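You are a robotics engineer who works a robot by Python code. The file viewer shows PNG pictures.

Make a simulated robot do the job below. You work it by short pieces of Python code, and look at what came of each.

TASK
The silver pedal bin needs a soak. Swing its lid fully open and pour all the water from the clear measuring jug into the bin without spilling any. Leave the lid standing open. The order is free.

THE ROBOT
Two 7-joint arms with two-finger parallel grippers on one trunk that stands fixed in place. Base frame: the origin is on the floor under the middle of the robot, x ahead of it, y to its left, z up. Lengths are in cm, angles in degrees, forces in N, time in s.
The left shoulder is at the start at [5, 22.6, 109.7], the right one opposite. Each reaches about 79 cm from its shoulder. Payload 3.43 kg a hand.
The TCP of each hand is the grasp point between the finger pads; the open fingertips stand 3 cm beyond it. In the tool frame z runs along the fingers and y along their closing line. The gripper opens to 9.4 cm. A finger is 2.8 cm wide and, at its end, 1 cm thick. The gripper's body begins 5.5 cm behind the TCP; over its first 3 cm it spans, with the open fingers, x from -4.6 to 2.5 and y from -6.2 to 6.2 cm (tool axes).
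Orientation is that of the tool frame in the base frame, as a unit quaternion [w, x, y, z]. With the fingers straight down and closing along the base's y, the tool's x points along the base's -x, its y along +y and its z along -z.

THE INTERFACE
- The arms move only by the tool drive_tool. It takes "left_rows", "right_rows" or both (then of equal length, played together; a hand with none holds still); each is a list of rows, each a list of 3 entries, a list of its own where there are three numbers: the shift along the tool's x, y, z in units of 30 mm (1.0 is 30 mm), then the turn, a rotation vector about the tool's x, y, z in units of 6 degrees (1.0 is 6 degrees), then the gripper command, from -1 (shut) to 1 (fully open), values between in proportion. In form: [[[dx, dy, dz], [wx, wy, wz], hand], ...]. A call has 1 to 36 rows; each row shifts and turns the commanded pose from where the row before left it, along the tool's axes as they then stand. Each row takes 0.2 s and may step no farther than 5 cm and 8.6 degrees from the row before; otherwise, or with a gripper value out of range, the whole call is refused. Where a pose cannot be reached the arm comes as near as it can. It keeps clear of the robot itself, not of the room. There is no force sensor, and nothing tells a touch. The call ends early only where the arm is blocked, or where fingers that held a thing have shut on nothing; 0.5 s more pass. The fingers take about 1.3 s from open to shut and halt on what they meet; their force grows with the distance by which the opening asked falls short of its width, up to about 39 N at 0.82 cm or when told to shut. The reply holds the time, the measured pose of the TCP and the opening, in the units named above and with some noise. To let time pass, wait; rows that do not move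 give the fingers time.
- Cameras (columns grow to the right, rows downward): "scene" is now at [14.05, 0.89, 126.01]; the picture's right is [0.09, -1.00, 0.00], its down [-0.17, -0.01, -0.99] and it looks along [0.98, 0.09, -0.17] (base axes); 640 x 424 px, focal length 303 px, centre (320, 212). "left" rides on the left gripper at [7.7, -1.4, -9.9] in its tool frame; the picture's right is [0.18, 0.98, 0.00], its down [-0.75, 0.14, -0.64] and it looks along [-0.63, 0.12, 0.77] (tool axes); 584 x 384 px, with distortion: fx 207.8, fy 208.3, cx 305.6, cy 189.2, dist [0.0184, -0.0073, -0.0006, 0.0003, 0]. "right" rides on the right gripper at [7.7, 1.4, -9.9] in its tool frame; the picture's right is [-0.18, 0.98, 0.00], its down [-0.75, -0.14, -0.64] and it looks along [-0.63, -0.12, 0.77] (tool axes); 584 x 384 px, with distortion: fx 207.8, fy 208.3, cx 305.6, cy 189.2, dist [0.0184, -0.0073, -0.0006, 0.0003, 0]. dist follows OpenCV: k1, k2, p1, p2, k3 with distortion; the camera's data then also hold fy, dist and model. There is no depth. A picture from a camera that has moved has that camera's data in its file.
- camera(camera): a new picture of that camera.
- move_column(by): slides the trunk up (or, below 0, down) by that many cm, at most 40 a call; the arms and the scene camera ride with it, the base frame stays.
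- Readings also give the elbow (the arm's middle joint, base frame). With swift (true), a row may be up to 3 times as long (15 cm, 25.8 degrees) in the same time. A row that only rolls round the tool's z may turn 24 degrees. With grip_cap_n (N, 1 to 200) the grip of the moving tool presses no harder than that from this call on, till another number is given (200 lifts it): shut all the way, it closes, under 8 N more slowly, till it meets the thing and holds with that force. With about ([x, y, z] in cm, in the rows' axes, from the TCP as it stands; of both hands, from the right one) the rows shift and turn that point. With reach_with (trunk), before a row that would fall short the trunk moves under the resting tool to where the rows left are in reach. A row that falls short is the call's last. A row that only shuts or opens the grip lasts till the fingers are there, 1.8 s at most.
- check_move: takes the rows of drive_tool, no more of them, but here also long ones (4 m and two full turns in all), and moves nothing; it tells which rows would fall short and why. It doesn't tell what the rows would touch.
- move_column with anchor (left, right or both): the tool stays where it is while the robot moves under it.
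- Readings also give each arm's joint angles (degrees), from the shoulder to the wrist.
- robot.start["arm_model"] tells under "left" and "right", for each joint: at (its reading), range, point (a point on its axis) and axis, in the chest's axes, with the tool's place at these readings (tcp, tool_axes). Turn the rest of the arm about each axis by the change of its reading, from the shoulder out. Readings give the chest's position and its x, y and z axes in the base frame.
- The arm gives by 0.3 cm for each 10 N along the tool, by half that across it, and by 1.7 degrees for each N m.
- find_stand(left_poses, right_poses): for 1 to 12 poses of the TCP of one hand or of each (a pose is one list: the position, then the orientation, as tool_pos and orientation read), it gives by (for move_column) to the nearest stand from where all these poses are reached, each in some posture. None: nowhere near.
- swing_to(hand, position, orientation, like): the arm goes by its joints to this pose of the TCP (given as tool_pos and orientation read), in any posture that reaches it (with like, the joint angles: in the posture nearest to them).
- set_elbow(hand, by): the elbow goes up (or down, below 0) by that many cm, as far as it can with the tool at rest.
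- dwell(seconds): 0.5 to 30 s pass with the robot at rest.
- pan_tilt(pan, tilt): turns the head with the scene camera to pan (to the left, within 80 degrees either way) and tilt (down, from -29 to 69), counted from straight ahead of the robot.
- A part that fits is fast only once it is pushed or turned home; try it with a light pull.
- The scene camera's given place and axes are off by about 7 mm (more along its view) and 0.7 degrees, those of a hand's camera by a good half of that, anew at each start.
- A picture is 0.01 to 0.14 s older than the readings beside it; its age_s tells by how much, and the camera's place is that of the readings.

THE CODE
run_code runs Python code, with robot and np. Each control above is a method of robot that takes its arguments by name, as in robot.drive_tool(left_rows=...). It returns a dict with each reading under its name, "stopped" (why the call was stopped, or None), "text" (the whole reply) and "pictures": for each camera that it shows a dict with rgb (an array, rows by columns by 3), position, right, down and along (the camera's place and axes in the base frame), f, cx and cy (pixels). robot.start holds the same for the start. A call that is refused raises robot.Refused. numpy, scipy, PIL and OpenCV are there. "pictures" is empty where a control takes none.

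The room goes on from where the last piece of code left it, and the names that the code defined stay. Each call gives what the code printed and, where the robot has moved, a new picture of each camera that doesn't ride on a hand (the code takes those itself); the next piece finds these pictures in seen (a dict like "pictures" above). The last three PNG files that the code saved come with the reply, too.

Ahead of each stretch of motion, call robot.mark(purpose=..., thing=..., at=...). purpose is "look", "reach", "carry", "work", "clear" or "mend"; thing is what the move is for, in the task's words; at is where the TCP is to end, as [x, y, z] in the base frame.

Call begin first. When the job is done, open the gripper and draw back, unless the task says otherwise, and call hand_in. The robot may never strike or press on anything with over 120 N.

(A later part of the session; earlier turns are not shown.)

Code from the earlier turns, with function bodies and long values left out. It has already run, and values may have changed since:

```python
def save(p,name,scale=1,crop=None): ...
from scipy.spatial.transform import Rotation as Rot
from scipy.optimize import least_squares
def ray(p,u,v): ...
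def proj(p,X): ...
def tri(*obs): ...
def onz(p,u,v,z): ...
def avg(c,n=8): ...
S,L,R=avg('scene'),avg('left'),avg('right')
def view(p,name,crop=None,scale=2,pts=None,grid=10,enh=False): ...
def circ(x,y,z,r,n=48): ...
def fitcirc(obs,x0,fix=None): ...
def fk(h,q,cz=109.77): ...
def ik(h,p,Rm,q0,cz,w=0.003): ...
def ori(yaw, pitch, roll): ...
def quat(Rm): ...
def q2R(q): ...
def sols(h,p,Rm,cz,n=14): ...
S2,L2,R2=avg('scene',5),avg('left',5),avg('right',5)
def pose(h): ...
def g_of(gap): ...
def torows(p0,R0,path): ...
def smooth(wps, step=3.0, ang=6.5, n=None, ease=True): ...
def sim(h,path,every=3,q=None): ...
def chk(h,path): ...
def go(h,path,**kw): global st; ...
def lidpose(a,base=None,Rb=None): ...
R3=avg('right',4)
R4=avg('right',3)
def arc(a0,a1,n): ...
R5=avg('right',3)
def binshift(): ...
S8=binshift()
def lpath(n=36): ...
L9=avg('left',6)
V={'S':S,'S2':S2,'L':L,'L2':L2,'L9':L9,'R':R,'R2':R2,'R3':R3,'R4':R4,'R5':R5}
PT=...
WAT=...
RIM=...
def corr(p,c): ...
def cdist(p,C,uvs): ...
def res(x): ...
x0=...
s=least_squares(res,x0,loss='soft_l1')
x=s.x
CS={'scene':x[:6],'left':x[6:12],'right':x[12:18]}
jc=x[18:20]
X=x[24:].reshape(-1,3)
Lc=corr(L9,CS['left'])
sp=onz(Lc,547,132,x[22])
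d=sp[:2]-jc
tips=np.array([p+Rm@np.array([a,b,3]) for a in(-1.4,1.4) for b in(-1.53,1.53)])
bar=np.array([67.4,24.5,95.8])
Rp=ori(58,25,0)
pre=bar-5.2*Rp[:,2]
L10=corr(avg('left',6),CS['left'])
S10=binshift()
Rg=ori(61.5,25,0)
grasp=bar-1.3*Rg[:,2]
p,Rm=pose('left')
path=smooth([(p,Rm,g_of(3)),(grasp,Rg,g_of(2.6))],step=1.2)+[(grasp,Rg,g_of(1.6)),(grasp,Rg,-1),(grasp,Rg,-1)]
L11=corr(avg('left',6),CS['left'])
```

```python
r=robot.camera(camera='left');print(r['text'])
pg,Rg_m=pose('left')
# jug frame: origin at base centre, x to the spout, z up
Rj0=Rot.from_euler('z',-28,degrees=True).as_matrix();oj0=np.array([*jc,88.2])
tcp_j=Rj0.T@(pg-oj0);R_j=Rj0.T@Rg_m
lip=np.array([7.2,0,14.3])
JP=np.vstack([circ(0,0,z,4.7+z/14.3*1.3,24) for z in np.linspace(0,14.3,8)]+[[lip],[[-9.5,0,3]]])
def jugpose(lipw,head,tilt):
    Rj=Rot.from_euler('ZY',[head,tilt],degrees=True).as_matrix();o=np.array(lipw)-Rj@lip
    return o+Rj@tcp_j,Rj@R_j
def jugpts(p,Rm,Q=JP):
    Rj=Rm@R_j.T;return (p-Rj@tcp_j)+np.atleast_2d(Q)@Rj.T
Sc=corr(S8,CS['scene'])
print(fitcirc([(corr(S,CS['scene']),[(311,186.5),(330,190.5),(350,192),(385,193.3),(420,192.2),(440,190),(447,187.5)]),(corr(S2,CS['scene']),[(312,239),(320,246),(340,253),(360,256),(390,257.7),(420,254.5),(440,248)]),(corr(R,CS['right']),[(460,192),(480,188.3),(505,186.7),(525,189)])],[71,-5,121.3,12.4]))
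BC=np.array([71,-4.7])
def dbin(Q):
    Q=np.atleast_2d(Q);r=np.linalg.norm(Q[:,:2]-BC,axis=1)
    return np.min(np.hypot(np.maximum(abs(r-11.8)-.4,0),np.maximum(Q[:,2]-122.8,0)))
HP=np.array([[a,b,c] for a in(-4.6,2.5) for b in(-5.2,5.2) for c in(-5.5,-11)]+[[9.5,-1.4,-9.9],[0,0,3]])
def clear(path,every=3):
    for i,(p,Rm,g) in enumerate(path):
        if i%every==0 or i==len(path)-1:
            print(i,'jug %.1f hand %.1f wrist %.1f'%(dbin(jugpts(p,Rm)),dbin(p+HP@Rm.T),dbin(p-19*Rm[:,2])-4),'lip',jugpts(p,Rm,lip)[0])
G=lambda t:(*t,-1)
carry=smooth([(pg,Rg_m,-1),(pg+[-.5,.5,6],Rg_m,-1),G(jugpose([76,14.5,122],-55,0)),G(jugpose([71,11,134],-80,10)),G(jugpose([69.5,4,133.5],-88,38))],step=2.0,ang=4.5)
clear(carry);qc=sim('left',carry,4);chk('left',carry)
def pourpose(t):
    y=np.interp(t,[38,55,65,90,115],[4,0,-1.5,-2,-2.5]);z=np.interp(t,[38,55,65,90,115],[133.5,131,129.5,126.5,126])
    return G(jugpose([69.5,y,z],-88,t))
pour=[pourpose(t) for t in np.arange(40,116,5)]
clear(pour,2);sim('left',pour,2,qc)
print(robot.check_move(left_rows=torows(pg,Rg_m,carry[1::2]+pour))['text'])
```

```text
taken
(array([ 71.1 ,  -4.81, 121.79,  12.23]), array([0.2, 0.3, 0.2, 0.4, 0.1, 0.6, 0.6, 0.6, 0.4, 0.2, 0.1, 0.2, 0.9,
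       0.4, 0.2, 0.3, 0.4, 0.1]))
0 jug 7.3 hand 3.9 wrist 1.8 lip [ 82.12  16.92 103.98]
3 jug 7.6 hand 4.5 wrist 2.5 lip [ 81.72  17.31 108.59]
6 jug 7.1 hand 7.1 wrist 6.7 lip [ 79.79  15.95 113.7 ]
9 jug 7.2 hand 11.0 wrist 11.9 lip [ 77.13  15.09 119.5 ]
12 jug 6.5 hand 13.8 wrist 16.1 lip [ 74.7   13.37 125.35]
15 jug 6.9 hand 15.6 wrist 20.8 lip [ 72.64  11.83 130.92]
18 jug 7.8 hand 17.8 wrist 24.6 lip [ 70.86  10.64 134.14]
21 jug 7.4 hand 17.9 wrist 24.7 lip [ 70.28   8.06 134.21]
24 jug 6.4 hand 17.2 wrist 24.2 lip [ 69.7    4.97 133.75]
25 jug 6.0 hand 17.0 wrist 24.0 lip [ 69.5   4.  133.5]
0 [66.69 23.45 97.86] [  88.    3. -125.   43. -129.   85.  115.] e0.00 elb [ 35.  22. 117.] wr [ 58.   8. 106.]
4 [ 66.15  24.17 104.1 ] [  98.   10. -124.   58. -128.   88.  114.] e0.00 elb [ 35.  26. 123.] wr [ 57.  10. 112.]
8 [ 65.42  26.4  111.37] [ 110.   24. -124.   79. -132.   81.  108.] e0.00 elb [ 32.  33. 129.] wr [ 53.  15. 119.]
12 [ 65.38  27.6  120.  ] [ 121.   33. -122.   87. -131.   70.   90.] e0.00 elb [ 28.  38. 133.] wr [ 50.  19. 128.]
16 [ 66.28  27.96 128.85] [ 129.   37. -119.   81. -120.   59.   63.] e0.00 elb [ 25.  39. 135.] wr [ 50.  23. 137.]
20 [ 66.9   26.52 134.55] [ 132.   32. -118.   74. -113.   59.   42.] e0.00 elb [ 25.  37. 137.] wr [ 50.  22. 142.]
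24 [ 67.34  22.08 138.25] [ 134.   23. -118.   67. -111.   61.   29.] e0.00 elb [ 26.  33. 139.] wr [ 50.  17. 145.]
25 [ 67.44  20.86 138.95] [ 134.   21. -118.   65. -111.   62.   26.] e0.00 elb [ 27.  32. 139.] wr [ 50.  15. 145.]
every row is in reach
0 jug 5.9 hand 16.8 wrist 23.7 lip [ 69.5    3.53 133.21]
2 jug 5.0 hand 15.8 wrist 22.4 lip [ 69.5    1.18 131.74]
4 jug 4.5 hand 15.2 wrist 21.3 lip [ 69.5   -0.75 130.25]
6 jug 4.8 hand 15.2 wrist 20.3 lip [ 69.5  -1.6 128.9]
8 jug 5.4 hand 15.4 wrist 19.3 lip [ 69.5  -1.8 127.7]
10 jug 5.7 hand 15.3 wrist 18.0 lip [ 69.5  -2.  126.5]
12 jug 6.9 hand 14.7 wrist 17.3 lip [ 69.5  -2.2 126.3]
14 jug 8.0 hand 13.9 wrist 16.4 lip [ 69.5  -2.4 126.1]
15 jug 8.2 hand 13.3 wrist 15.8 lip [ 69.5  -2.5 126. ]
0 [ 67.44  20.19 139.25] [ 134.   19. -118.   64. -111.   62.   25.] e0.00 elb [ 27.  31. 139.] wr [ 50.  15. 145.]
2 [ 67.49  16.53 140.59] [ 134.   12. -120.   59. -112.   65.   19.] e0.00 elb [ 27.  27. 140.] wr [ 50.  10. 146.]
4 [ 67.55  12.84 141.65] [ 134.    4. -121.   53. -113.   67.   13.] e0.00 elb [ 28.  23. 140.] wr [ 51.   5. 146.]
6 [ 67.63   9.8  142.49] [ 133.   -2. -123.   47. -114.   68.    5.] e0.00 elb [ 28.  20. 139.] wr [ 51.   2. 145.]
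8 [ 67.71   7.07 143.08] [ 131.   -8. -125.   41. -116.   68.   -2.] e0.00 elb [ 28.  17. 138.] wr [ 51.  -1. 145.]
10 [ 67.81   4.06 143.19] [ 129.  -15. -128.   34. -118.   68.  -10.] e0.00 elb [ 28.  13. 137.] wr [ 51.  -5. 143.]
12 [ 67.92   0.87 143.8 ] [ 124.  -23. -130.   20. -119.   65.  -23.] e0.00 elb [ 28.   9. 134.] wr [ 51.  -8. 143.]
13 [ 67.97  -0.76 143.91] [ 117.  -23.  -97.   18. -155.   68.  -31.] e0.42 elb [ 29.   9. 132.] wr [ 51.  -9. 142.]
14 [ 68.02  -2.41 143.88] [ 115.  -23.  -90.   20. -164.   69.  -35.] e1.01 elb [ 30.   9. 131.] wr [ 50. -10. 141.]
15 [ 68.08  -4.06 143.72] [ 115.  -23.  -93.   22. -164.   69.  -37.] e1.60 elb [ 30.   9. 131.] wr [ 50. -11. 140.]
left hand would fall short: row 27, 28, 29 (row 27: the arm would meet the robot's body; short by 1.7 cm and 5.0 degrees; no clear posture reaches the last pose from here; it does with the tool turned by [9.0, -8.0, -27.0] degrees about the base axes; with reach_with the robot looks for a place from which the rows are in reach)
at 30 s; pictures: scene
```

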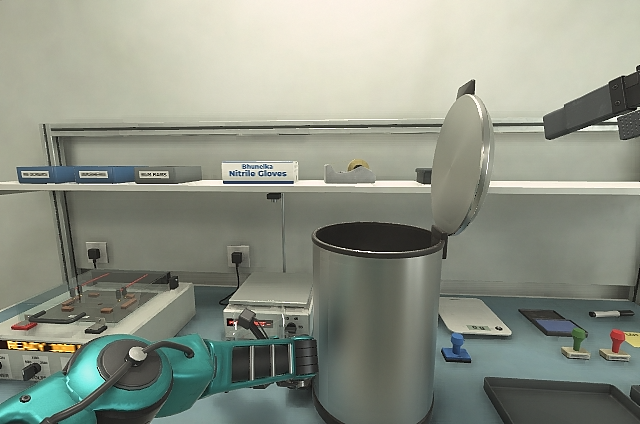

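```python
HD=-112
def pourpose(t):
    k=[38,55,65,90,115]
    s=np.interp(t,k,[9,5.5,4,3.5,3.5]);z=np.interp(t,k,[133,130.5,129,126.2,125.7])
    d=np.array([np.cos(np.radians(HD)),np.sin(np.radians(HD))]);c=BC+[-1,0]-s*d
    return G(jugpose([*c,z],HD,t))
lift=smooth([(pg,Rg_m,-1),(pg+[-.5,.5,6],Rg_m,-1)],step=1.3)
carry=smooth([lift[-1],G(jugpose([76.5,14.5,122],-60,0)),G(jugpose([74.5,10.5,133.5],-97,10)),pourpose(38)],step=2.0,ang=5)
pour=[pourpose(t) for t in np.arange(40,116,5)]
clear(carry);qc=sim('left',lift+carry,4)
clear(pour,2);sim('left',pour,2,qc)
print(robot.check_move(left_rows=torows(pg,Rg_m,(lift+carry)[1::2]+pour))['text'])
```

```text
0 jug 7.8 hand 5.5 wrist 3.9 lip [ 81.33  17.12 110.  ]
3 jug 8.0 hand 8.7 wrist 8.5 lip [ 79.77  16.44 114.68]
6 jug 7.8 hand 12.2 wrist 13.3 lip [ 77.52  15.24 119.95]
9 jug 6.4 hand 14.6 wrist 17.0 lip [ 75.41  12.86 125.14]
12 jug 6.4 hand 15.6 wrist 20.6 lip [ 75.32  11.09 129.99]
15 jug 7.5 hand 17.8 wrist 24.6 lip [ 74.46  10.38 133.54]
18 jug 7.1 hand 17.8 wrist 24.5 lip [ 74.05   7.85 133.54]
21 jug 5.9 hand 16.8 wrist 23.6 lip [ 73.56   4.62 133.17]
22 jug 5.6 hand 16.5 wrist 23.4 lip [ 73.37   3.64 133.  ]
0 [66.74 23.45 97.21] [  87.    2. -125.   42. -129.   85.  115.] e0.00 elb [ 35.  22. 117.] wr [ 59.   8. 105.]
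4 [ 66.38  23.81 101.55] [  93.    6. -124.   50. -128.   88.  115.] e0.00 elb [ 35.  24. 120.] wr [ 58.   9. 110.]
8 [ 66.38  25.93 106.95] [ 103.   17. -124.   68. -131.   84.  112.] e0.00 elb [ 34.  30. 125.] wr [ 56.  13. 115.]
12 [ 66.72  28.06 113.83] [ 114.   29. -124.   82. -134.   71.  101.] e0.00 elb [ 30.  36. 130.] wr [ 53.  18. 122.]
16 [ 69.31  28.19 121.79] [ 121.   35. -122.   79. -128.   53.   76.] e0.00 elb [ 28.  39. 132.] wr [ 53.  23. 130.]
20 [ 74.65  28.08 129.37] [ 117.   30. -110.   52.  -97.   39.   21.] e0.00 elb [ 30.  36. 132.] wr [ 57.  28. 137.]
24 [ 77.05  25.4  134.71] [ 115.   18. -101.   28.  -85.   42.  -16.] e0.00 elb [ 32.  30. 132.] wr [ 59.  27. 142.]
27 [ 78.1   21.29 137.62] [114.   4. -96.   8. -80.  43. -40.] e0.55 elb [ 33.  23. 132.] wr [ 60.  23. 144.]
28 [ 78.34  19.89 138.45] [115.   3. -96.   8. -80.  43. -42.] e0.98 elb [ 33.  22. 132.] wr [ 60.  22. 144.]
0 jug 5.5 hand 16.3 wrist 23.2 lip [ 73.22   3.26 132.71]
2 jug 4.7 hand 15.5 wrist 21.9 lip [ 72.45   1.35 131.24]
4 jug 4.3 hand 14.8 wrist 20.7 lip [ 71.78  -0.3  129.75]
6 jug 4.5 hand 14.8 wrist 19.8 lip [ 71.46  -1.08 128.44]
8 jug 5.0 hand 15.0 wrist 18.8 lip [ 71.39  -1.27 127.32]
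10 jug 5.3 hand 15.0 wrist 17.6 lip [ 71.31  -1.45 126.2 ]
12 jug 6.5 hand 14.4 wrist 16.8 lip [ 71.31  -1.45 126.  ]
14 jug 7.4 hand 13.6 wrist 15.8 lip [ 71.31  -1.45 125.8 ]
15 jug 7.9 hand 13.0 wrist 15.2 lip [ 71.31  -1.45 125.7 ]
0 [ 78.11  19.32 138.75] [115.   2. -98.   8. -80.  42. -43.] e0.78 elb [ 33.  22. 132.] wr [ 60.  21. 144.]
2 [ 76.85  16.2  140.09] [ 118.    3. -105.   18.  -88.   40.  -35.] e0.00 elb [ 32.  22. 133.] wr [ 59.  17. 145.]
4 [ 75.52  12.91 141.15] [ 122.    5. -113.   31.  -98.   39.  -23.] e0.00 elb [ 31.  23. 135.] wr [ 57.  13. 145.]
6 [ 74.39  10.09 142.03] [ 125.    3. -118.   37. -105.   39.  -18.] e0.00 elb [ 30.  22. 136.] wr [ 56.  10. 145.]
8 [ 73.36   7.56 142.7 ] [ 127.    1. -122.   41. -112.   39.  -14.] e0.00 elb [ 30.  21. 137.] wr [ 54.   7. 144.]
10 [ 72.24   4.77 142.89] [ 129.   -2. -126.   45. -120.   40.  -11.] e0.00 elb [ 29.  20. 138.] wr [ 53.   4. 143.]
12 [ 71.12   2.   143.5 ] [ 131.   -5. -129.   46. -125.   41.  -11.] e0.00 elb [ 29.  18. 138.] wr [ 52.   1. 142.]
14 [ 69.96  -0.86 143.58] [ 132.   -8. -132.   48. -130.   42.  -11.] e0.00 elb [ 28.  17. 139.] wr [ 51.  -1. 141.]
15 [ 69.38  -2.3  143.42] [ 132.  -10. -133.   49. -133.   43.  -11.] e0.00 elb [ 28.  16. 139.] wr [ 51.  -3. 140.]
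left hand would fall short: row 14, 15, 16 (row 14: the arm is stretched; short by 2.2 cm and 5.0 degrees; another posture of the arm reaches the last pose; with reach_with the robot looks for a place from which the rows are in reach)
at 30 s; pictures: scene
```

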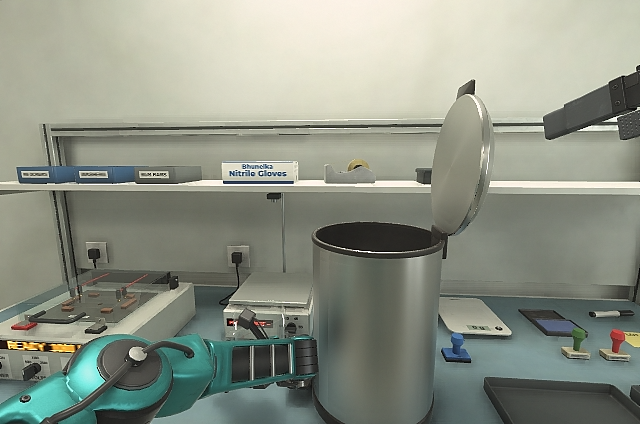

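```python
HD=-100
carry=smooth([lift[-1],G(jugpose([76,14.5,122],-58,0)),G(jugpose([72.5,10.5,133.5],-88,10)),pourpose(38)],step=2.0,ang=5)
pour=[pourpose(t) for t in np.arange(40,116,5)]
clear(carry,6);qc=sim('left',lift+carry,6)
clear(pour,5);sim('left',pour,5,qc)
t=robot.check_move(left_rows=torows(pg,Rg_m,(lift+carry)[1::2]+pour))['text'];print(t)
if 'every row' in t:
    robot.mark(purpose='carry',thing='clear measuring jug',at=list(map(float,lift[-1][0])))
    go('left',lift)
    L12=corr(avg('left',4),CS['left'])
    def jm(): return jugpts(*pose('left'),np.vstack([circ(0,0,2.8,4.94),circ(0,0,14.3,5.9,90),[lip]]))
    view(L12,'l.png',(230,0,530,250),3.8,enh=2.5,pts=jm(),grid=20)
```

```text
0 jug 7.7 hand 5.4 wrist 3.9 lip [ 81.23  17.12 109.95]
6 jug 7.6 hand 12.0 wrist 13.1 lip [ 77.01  15.19 119.99]
12 jug 6.4 hand 15.6 wrist 21.1 lip [ 73.51  11.11 130.82]
18 jug 6.7 hand 17.3 wrist 24.1 lip [ 71.97   7.07 133.52]
21 jug 5.8 hand 16.7 wrist 23.5 lip [ 71.56   4.16 133.  ]
0 [66.74 23.45 97.21] [  87.    2. -125.   42. -129.   85.  115.] e0.00 elb [ 35.  22. 117.] wr [ 59.   8. 105.]
6 [ 66.19  24.51 103.83] [  97.   10. -124.   58. -129.   88.  114.] e0.00 elb [ 35.  26. 122.] wr [ 57.  10. 112.]
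12 [ 65.9   27.73 113.87] [ 114.   29. -124.   83. -134.   74.  102.] e0.00 elb [ 30.  36. 130.] wr [ 52.  18. 122.]
18 [ 69.07  27.94 126.87] [ 125.   35. -120.   76. -119.   51.   61.] e0.00 elb [ 27.  39. 134.] wr [ 52.  24. 135.]
24 [ 72.14  24.77 135.72] [ 126.   26. -115.   56. -103.   46.   17.] e0.00 elb [ 28.  34. 136.] wr [ 55.  23. 143.]
27 [ 73.05  21.08 138.45] [ 126.   18. -114.   48. -101.   47.    4.] e0.00 elb [ 29.  30. 136.] wr [ 55.  19. 145.]
0 jug 5.6 hand 16.5 wrist 23.3 lip [ 71.49   3.76 132.71]
5 jug 4.2 hand 14.7 wrist 20.2 lip [ 70.69  -0.76 129.  ]
10 jug 5.3 hand 15.0 wrist 17.6 lip [ 70.61  -1.25 126.2 ]
15 jug 7.8 hand 13.0 wrist 15.2 lip [ 70.61  -1.25 125.7 ]
0 [ 72.94  20.48 138.75] [ 126.   17. -114.   48. -102.   47.    4.] e0.00 elb [ 29.  30. 137.] wr [ 55.  18. 145.]
5 [ 71.43  11.91 141.54] [ 130.    5. -121.   47. -112.   52.    1.] e0.00 elb [ 29.  23. 138.] wr [ 53.   8. 145.]
10 [ 70.22   5.03 142.89] [ 131.   -6. -128.   44. -119.   54.   -8.] e0.00 elb [ 29.  18. 138.] wr [ 52.   0. 143.]
15 [ 68.89  -2.48 143.42] [ 129.  -18. -134.   37. -125.   54.  -20.] e0.00 elb [ 28.  12. 136.] wr [ 51.  -7. 140.]
every row is in reach
stopped None pos [ 66.39  24.07 102.24] err [ 0.08  0.19 -0.14] ang 0.3 gap 1.23 q [93.9, 6.8, -123.5, 51.1, -128.0, 88.6, 114.3] elbow [35.48, 24.4, 120.65] chest [0.01, -0.08, 119.7] t 31.4
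at 31 s; pictures: scene, l.png
```

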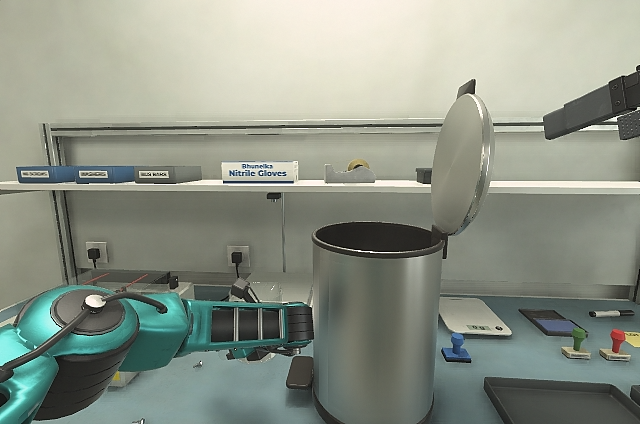

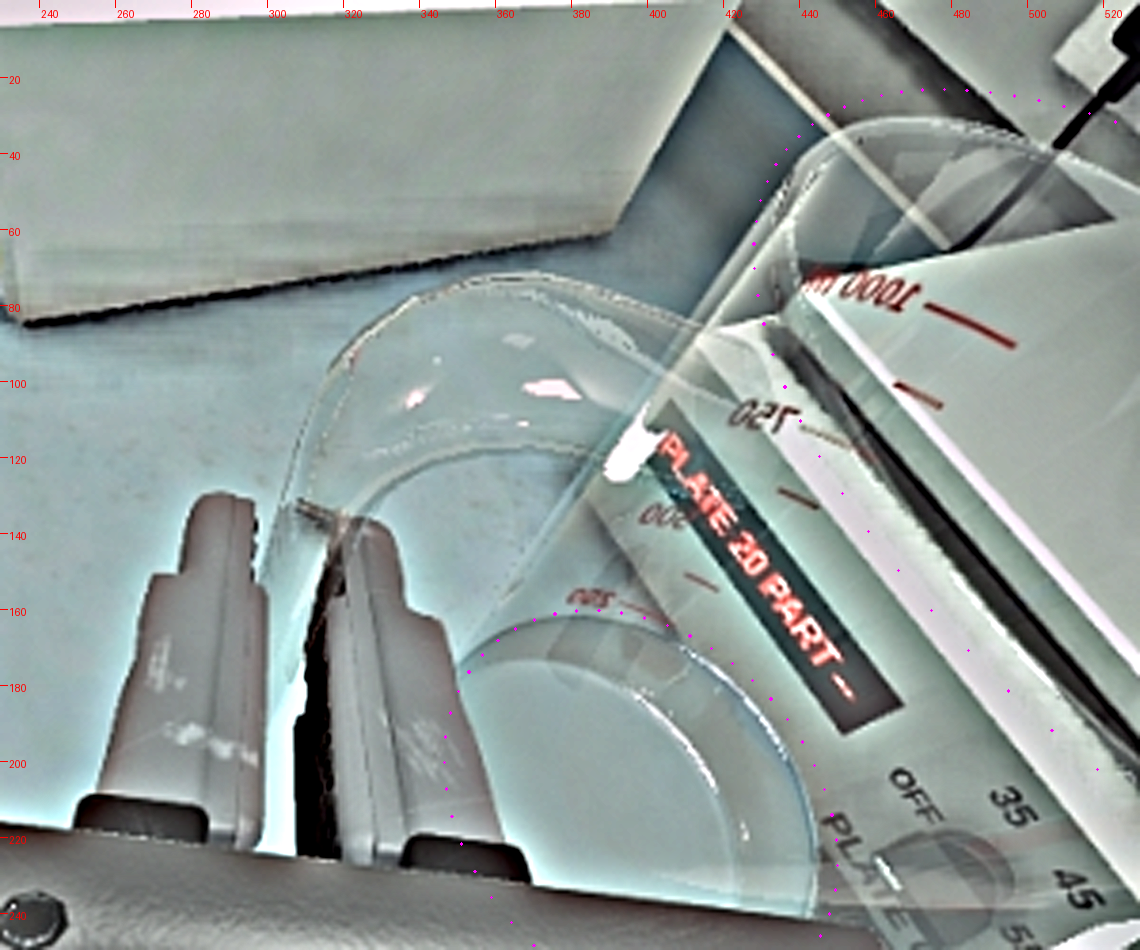

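```python
def oncone(p,uv):
    o,d=ray(p,*uv);ts=np.linspace(40,5,7000);Q=o+ts[:,None]*d
    f=np.linalg.norm(Q[:,:2]-jc,axis=1)-(5.05+(Q[:,2]-91)/11.5*.95);return Q[np.argmax(f<0)]
m11=[(483,67.5),(509,77),(475,90),(489,95),(444,120),(455,125),(419,145),(428,148.5),(401,153.5),(416,158.5)]
m12=[(473.5,80),(497,91),(465,101),(477.5,107),(434.5,128.5),(445,133.5),(410,150.5),(418,155),(393,158),(406,163.5)]
Mw=np.array([oncone(L11,u) for u in m11]);Mw=np.vstack([Mw,onz(L11,360,68,101.8),onz(L11,315,92,100.3)]);m12+=[(367,71.5),(319,94)]
Mt=(Mw-pg)@Rg_m;bt=Rg_m.T@(bar-pg)
def fitsag(pic,uv,idx=None):
    p,Rm=pose('left');M=Mt if idx is None else Mt[idx]
    f=lambda w:np.r_[(proj(pic,p+(Rot.from_rotvec(np.radians(w[:3])).apply(M-bt)+bt+w[3:])@Rm.T)-uv).ravel(),w[3:]/.1]
    s=least_squares(f,np.zeros(6));print('tool',s.x,'about jug axes',R_j@s.x[:3],'rms',np.sqrt(np.mean(s.fun**2)));return s.x
w=fitsag(L12,m12)
L13=corr(avg('left',4),CS['left'])
view(L13,'l.png',(230,0,530,250),3.8,enh=2.5,pts=jm(),grid=20);view(L13,'l2.png',None,2,grid=50)
```

```text
tool [ 1.46 -1.03  3.64  0.05 -0.22 -0.05] about jug axes [-1.01  3.93 -0.21] rms 0.6783265257765683
at 31 s; pictures: l.png, l2.png
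```

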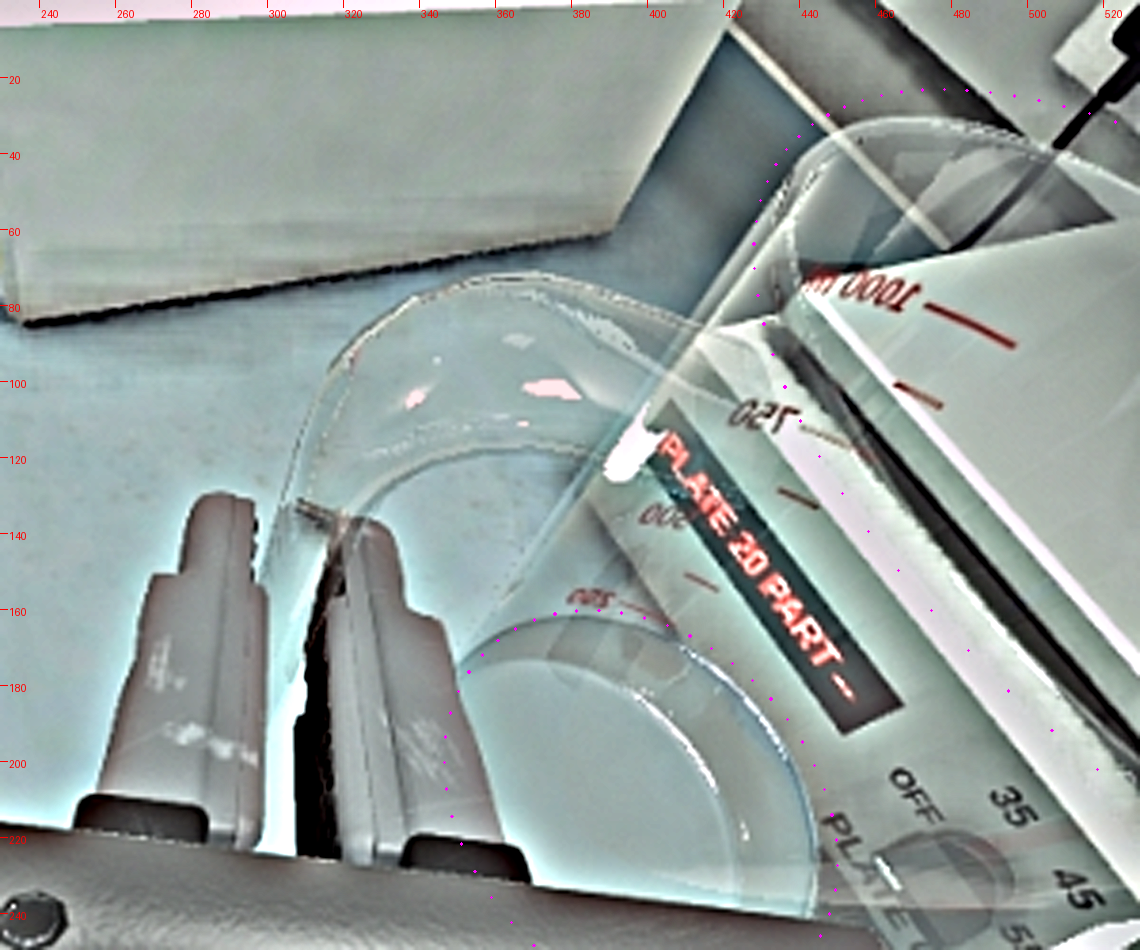

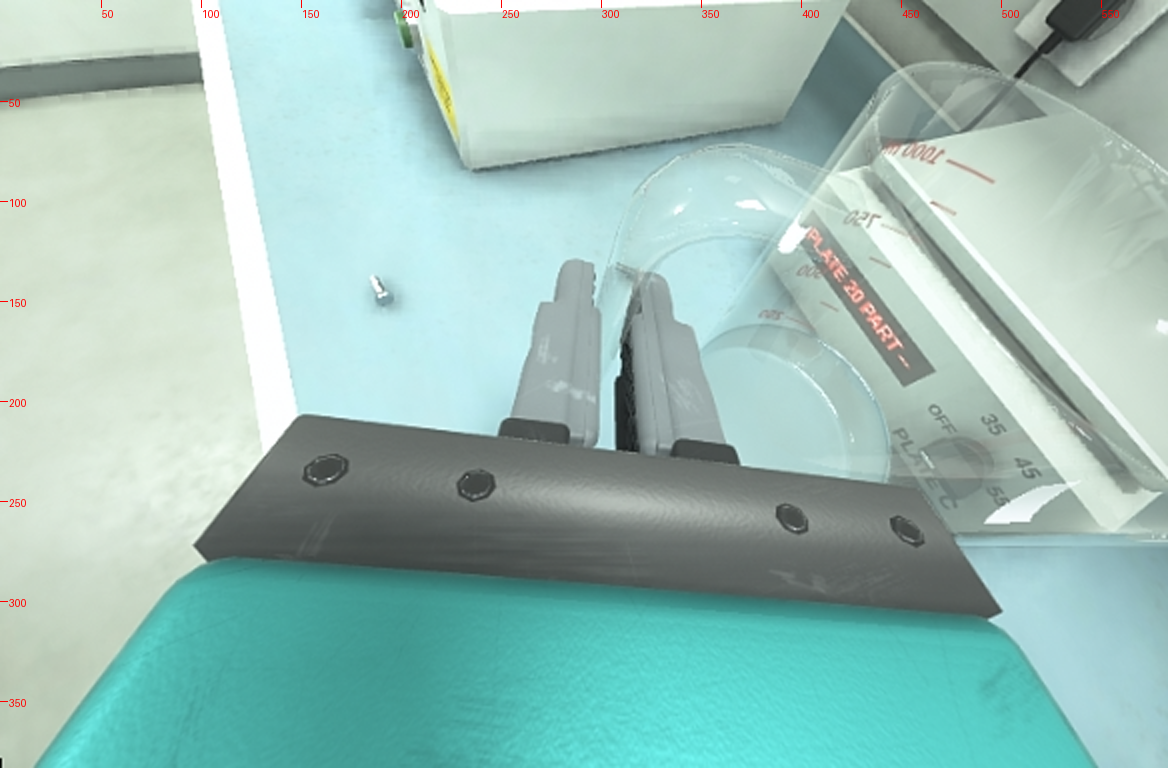

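```python
robot.mark(purpose='carry',thing='clear measuring jug',at=list(map(float,carry[-1][0])))
go('left',carry)
def look():
    global La,Ra,Sa
    La=corr(avg('left',3),CS['left']);Ra=corr(avg('right',3),CS['right']);Sa=corr(avg('scene',3),CS['scene'])
    view(La,'l.png',None,2,pts=jm(),grid=50)
    view(Ra,'r.png',(60,0,330,220),4,pts=jm()[-1:],grid=50)
    view(Sa,'s.png',(190,90,460,290),4,pts=jm()[-1:],grid=50)
look()
```

```text
stopped None pos [ 73.26  21.04 138.4 ] err [ 0.21 -0.04 -0.05] ang 0.2 gap 1.23 q [126.0, 17.9, -114.4, 47.4, -100.5, 46.6, 4.3] elbow [29.21, 30.14, 136.58] chest [0.0, -0.07, 119.65] t 36.3
at 36 s; pictures: scene, l.png, r.png, s.png
```

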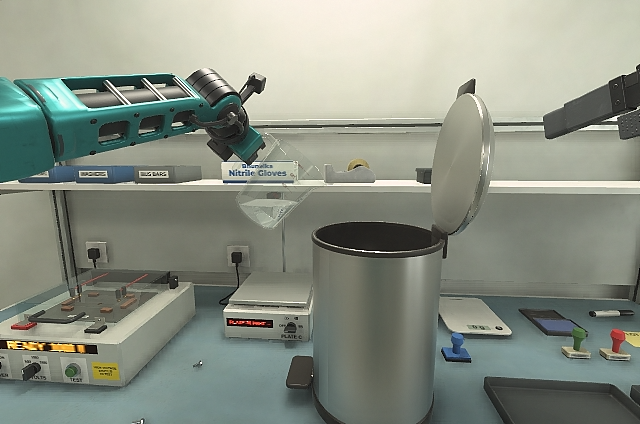

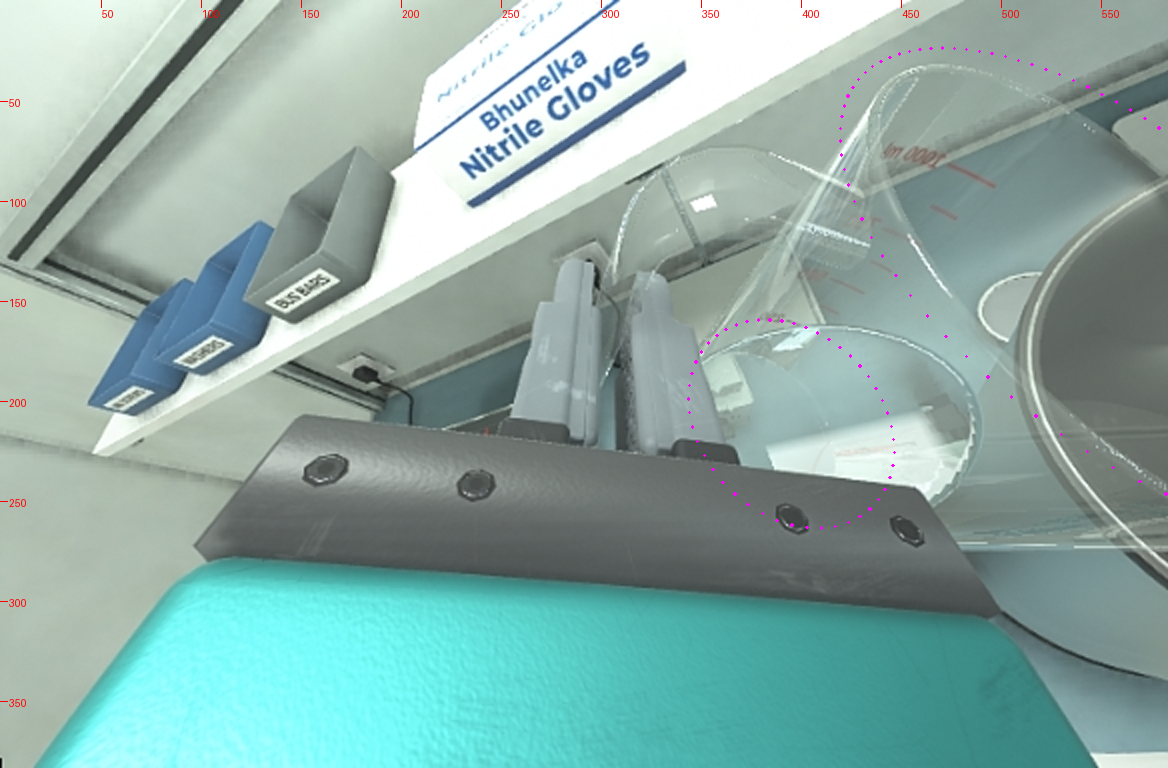

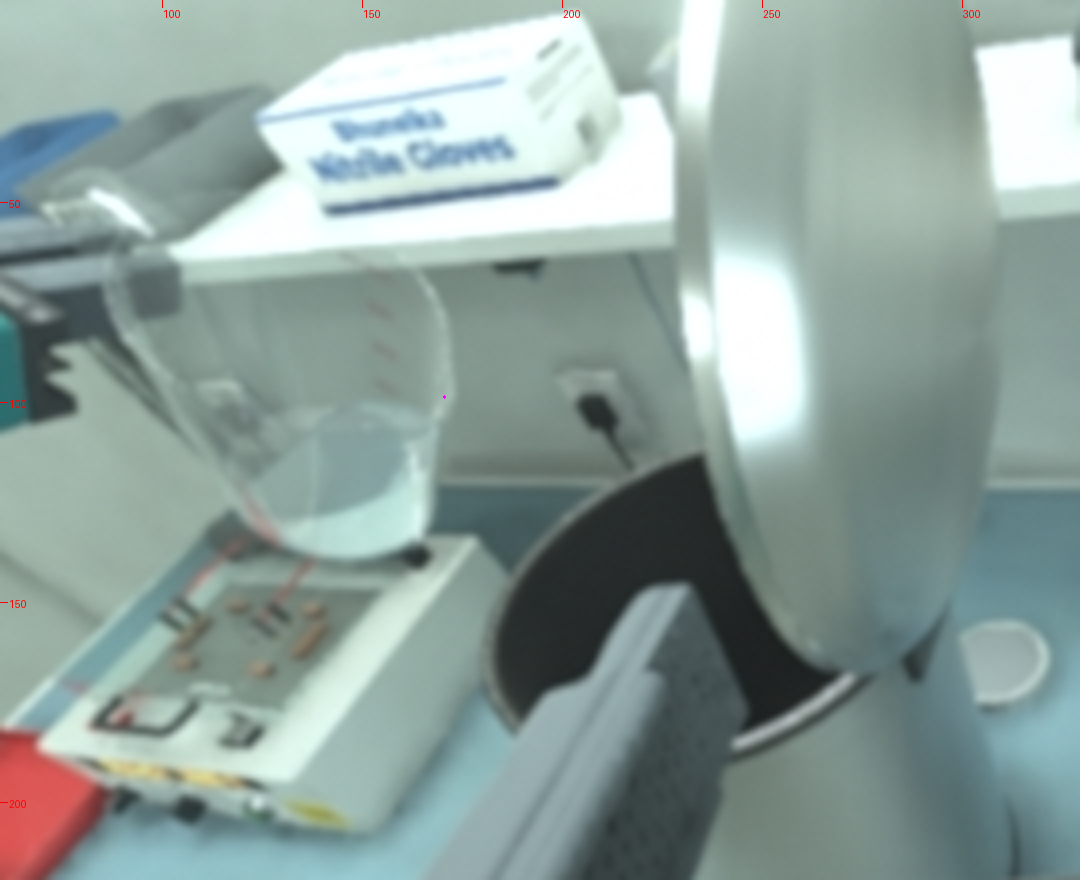

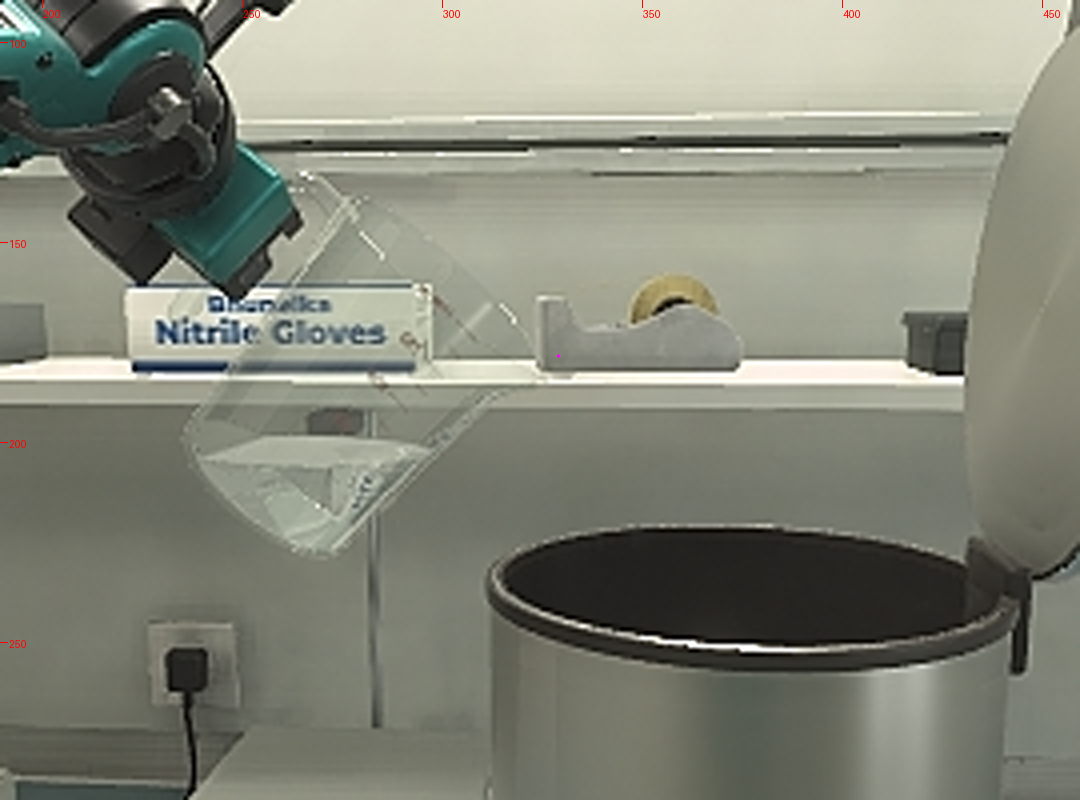

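```python
def pourpose(t):
    k=[38,55,65,90,115]
    s=np.interp(t,k,[9,4.0,2.8,2.8,3.0]);z=np.interp(t,k,[133,131.5,129.8,126.4,125.7])
    d=np.array([np.cos(np.radians(HD)),np.sin(np.radians(HD))]);c=BC+[-.7,0]-s*d
    return G(jugpose([*c,z],HD,t))
ts=np.r_[np.linspace(38,56,8)[1:],np.linspace(56,94,24)[1:],np.linspace(94,110,7)[1:]]
pour=[pourpose(t) for t in ts];print(len(pour));clear(pour,4)
if 'every row' in chk('left',pour)['text']:
    robot.mark(purpose='work',thing='water from the clear measuring jug into the bin',at=list(map(float,pour[-1][0])))
    go('left',pour)
    st=robot.dwell(seconds=1.5)
    look()
```

```text
36
0 jug 5.5 hand 16.3 wrist 23.2 lip [ 71.73   3.42 132.77]
4 jug 4.8 hand 15.5 wrist 22.1 lip [ 71.21   0.44 131.87]
8 jug 4.7 hand 15.2 wrist 21.4 lip [ 70.9   -1.27 130.77]
12 jug 4.7 hand 15.0 wrist 20.6 lip [ 70.79  -1.94 129.68]
16 jug 5.0 hand 15.2 wrist 20.0 lip [ 70.79  -1.94 128.78]
20 jug 5.3 hand 15.3 wrist 19.2 lip [ 70.79  -1.94 127.88]
24 jug 5.5 hand 15.3 wrist 18.3 lip [ 70.79  -1.94 126.98]
28 jug 5.8 hand 15.1 wrist 17.5 lip [ 70.79  -1.92 126.33]
32 jug 6.9 hand 14.4 wrist 16.7 lip [ 70.8   -1.85 126.06]
35 jug 7.6 hand 13.6 wrist 15.8 lip [ 70.81  -1.78 125.84]
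every row is in reach
stopped None pos [ 69.34  -1.52 143.54] err [-0.03 -0.03 -0.08] ang 0.5 gap 1.21 q [125.8, -15.1, -123.1, 35.6, -131.5, 56.4, -22.3] elbow [28.88, 13.12, 135.51] chest [-0.02, -0.08, 119.68] t 44.0
at 46 s; pictures: scene, l.png, r.png, s.png
```

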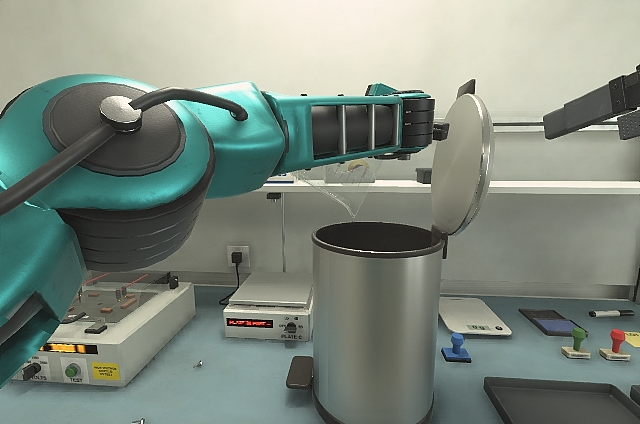

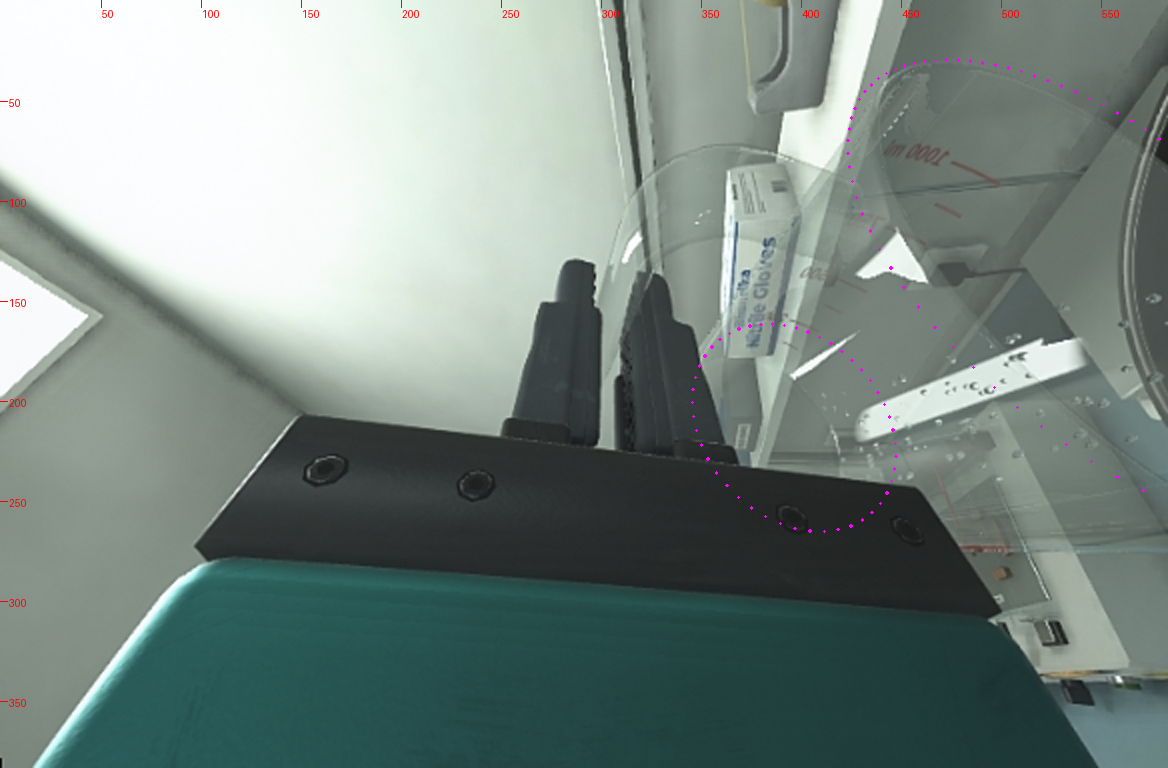

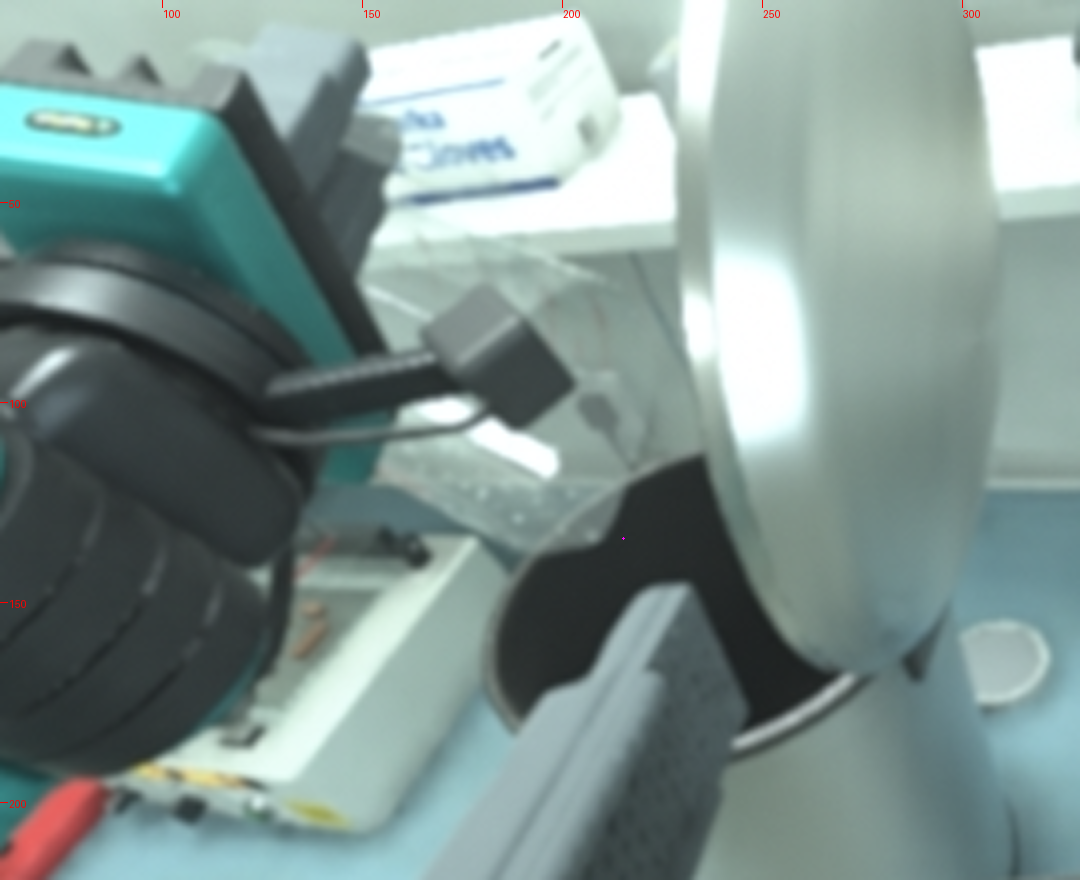

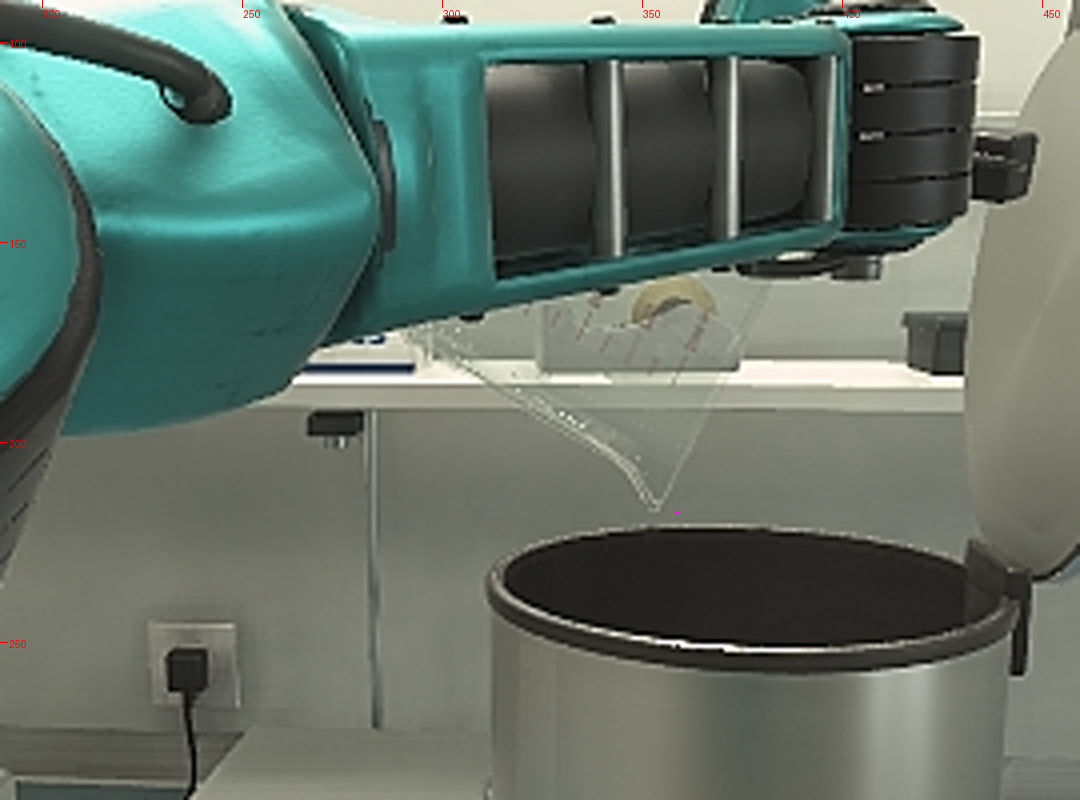

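```python
back=[pourpose(t) for t in [107,101,94,87,80,73,66,59,52,45,38]]
back+=smooth([back[-1],G(jugpose([72.5,10.5,133.5],-88,10)),G(jugpose([76,14.5,122],-58,-2)),(pg+[-.4,.4,4.5],Rot.from_rotvec(-np.radians(3)*Rj0[:,1]).as_matrix()@Rg_m,-1)],step=2.2,ang=6,ease=False)
print(len(back));clear(back,4)
if 'every row' in chk('left',back)['text']:
    robot.mark(purpose='carry',thing='clear measuring jug',at=list(map(float,pg)))
    go('left',back)
    L14=corr(avg('left',5),CS['left'])
    view(L14,'l.png',(290,40,530,200),5,enh=2.5,grid=10);view(L14,'l2.png',None,2,grid=50)
```

```text
31
0 jug 7.3 hand 13.9 wrist 16.1 lip [ 70.81  -1.81 125.92]
4 jug 5.4 hand 15.3 wrist 19.1 lip [ 70.79  -1.94 127.76]
8 jug 4.8 hand 15.5 wrist 22.1 lip [ 71.15   0.11 131.76]
12 jug 6.6 hand 17.2 wrist 24.0 lip [ 72.07   6.99 133.41]
16 jug 6.8 hand 16.5 wrist 23.0 lip [ 72.87  10.67 132.66]
20 jug 6.3 hand 14.6 wrist 17.7 lip [ 74.34  12.47 126.61]
24 jug 7.5 hand 11.7 wrist 13.0 lip [ 77.06  15.2  119.73]
28 jug 7.8 hand 6.9 wrist 6.4 lip [ 80.23  16.79 111.83]
30 jug 7.6 hand 4.4 wrist 2.7 lip [ 81.54  17.41 107.87]
every row is in reach
stopped None pos [ 66.31  23.65 100.99] err [-0.1  -0.13  0.11] ang 0.2 gap 1.21 q [87.2, 9.1, -110.1, 51.1, -141.9, 92.2, 114.1] elbow [35.13, 25.36, 117.86] chest [-0.04, -0.06, 119.71] t 52.5
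at 52 s; pictures: scene, l.png, l2.png
```

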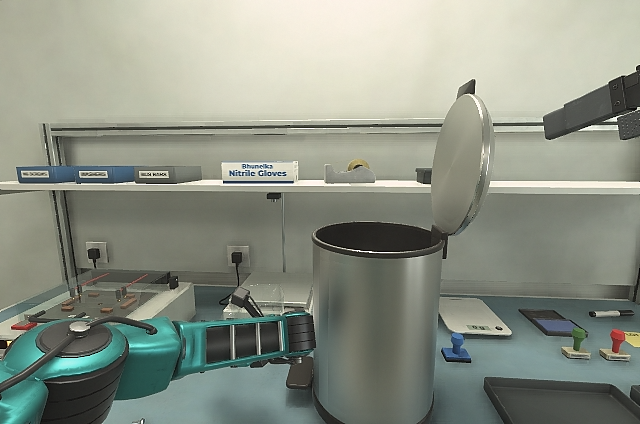

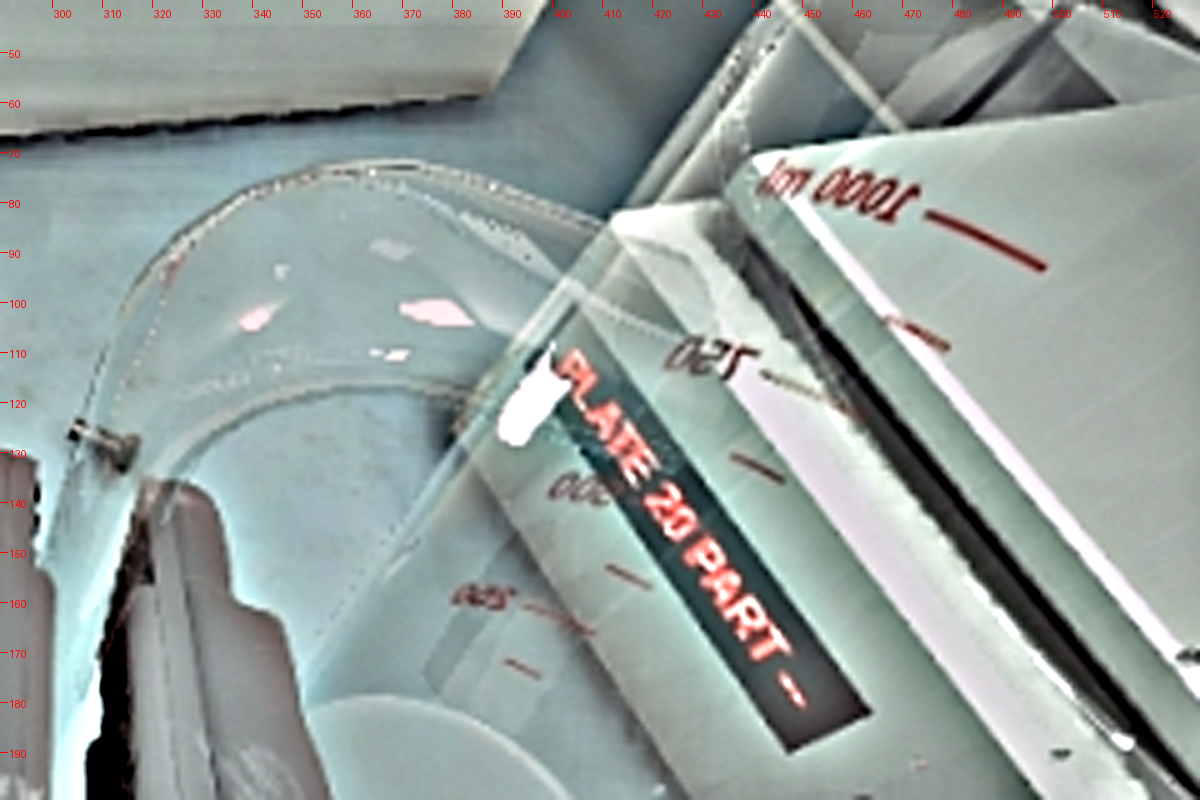

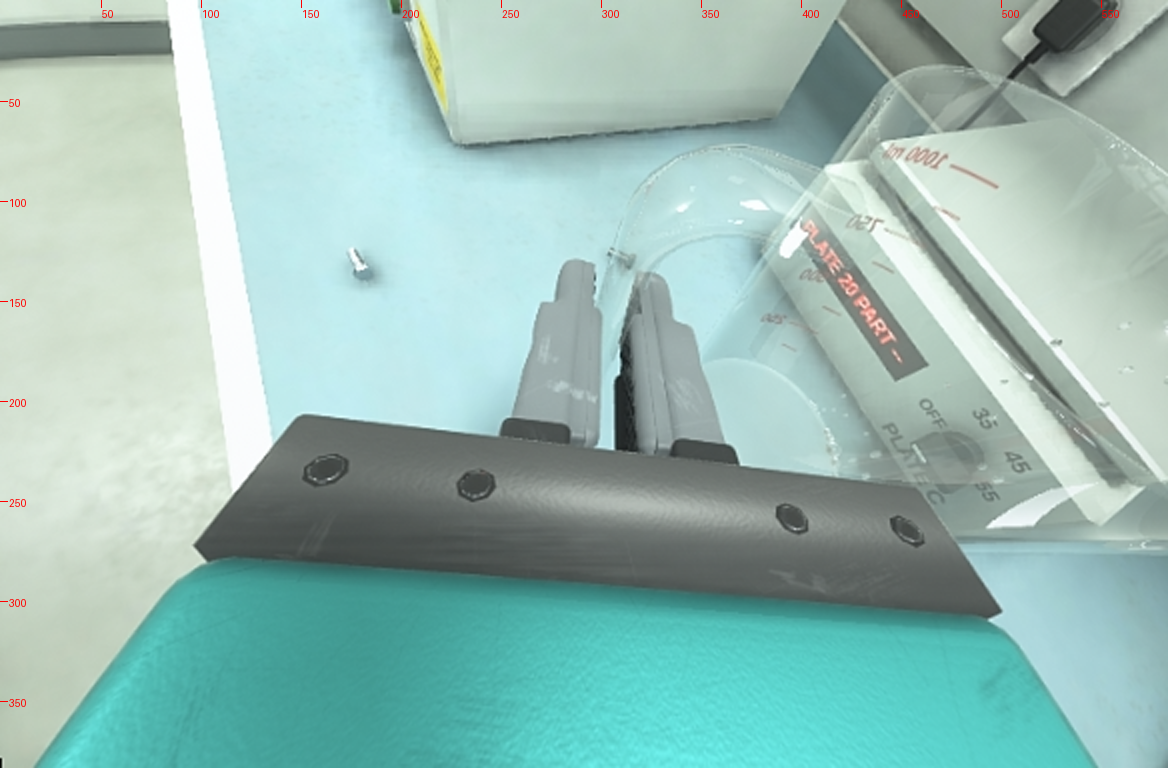

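```python
m14=[(475,82),(498.5,93),(466.5,103),(479,109),(436,130.5),(446.5,135.8),(411,152.5),(419.5,157),(394.5,160.5),(408,166),(367,71.7),(319,94)]
w=fitsag(L14,m14)
Dm=Rot.from_rotvec(np.radians(w[:3])).as_matrix()
Rset=Rg_m@Dm.T;pset=bar-Rset@(bt+w[3:])+[0,0,-.05]
print(pset,pg)
p,Rm=pose('left')
path=smooth([(p,Rm,-1),(pset+[0,0,.4],Rset,-1)],step=1.1)+[(pset,Rset,-1)]
clear(path,2)
robot.mark(purpose='carry',thing='clear measuring jug',at=list(map(float,pset)))
go('left',path)
robot.mark(purpose='clear',thing='clear measuring jug',at=list(map(float,pset)))
st=robot.drive_tool(left_rows=[[[0,0,0],[0,0,0],g_of(g)] for g in (1.7,2.9)]);print(st['left_finger_gap'],st['stopped'])
L15=corr(avg('left',4),CS['left'])
view(L15,'l.png',(230,0,530,250),3.8,enh=2.5,pts=np.vstack([circ(*jc,x[22],x[23],90),np.linspace(X[7],X[8],10)]),grid=20)
```

```text
tool [ 0.72 -1.64  3.79  0.02 -0.18 -0.03] about jug axes [-1.62  3.75 -0.95] rms 0.5688611031274987
[66.96 23.31 96.28] [66.81 23.38 96.38]
0 jug 7.5 hand 4.1 wrist 2.5 lip [ 81.55  17.3  107.31]
2 jug 7.4 hand 3.9 wrist 2.0 lip [ 81.81  17.17 105.48]
4 jug 7.3 hand 3.6 wrist 1.7 lip [ 82.03  17.07 103.92]
5 jug 7.3 hand 3.6 wrist 1.7 lip [ 82.03  17.07 103.52]
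stopped None pos [66.98 23.43 96.27] err [ 0.02  0.12 -0.01] ang 0.5 gap 1.21 q [80.7, 3.5, -112.0, 39.4, -144.6, 87.0, 116.6] elbow [35.07, 22.42, 114.22] chest [-0.04, -0.07, 119.78] t 54.0
2.93 None
at 55 s; pictures: scene, l.png
```

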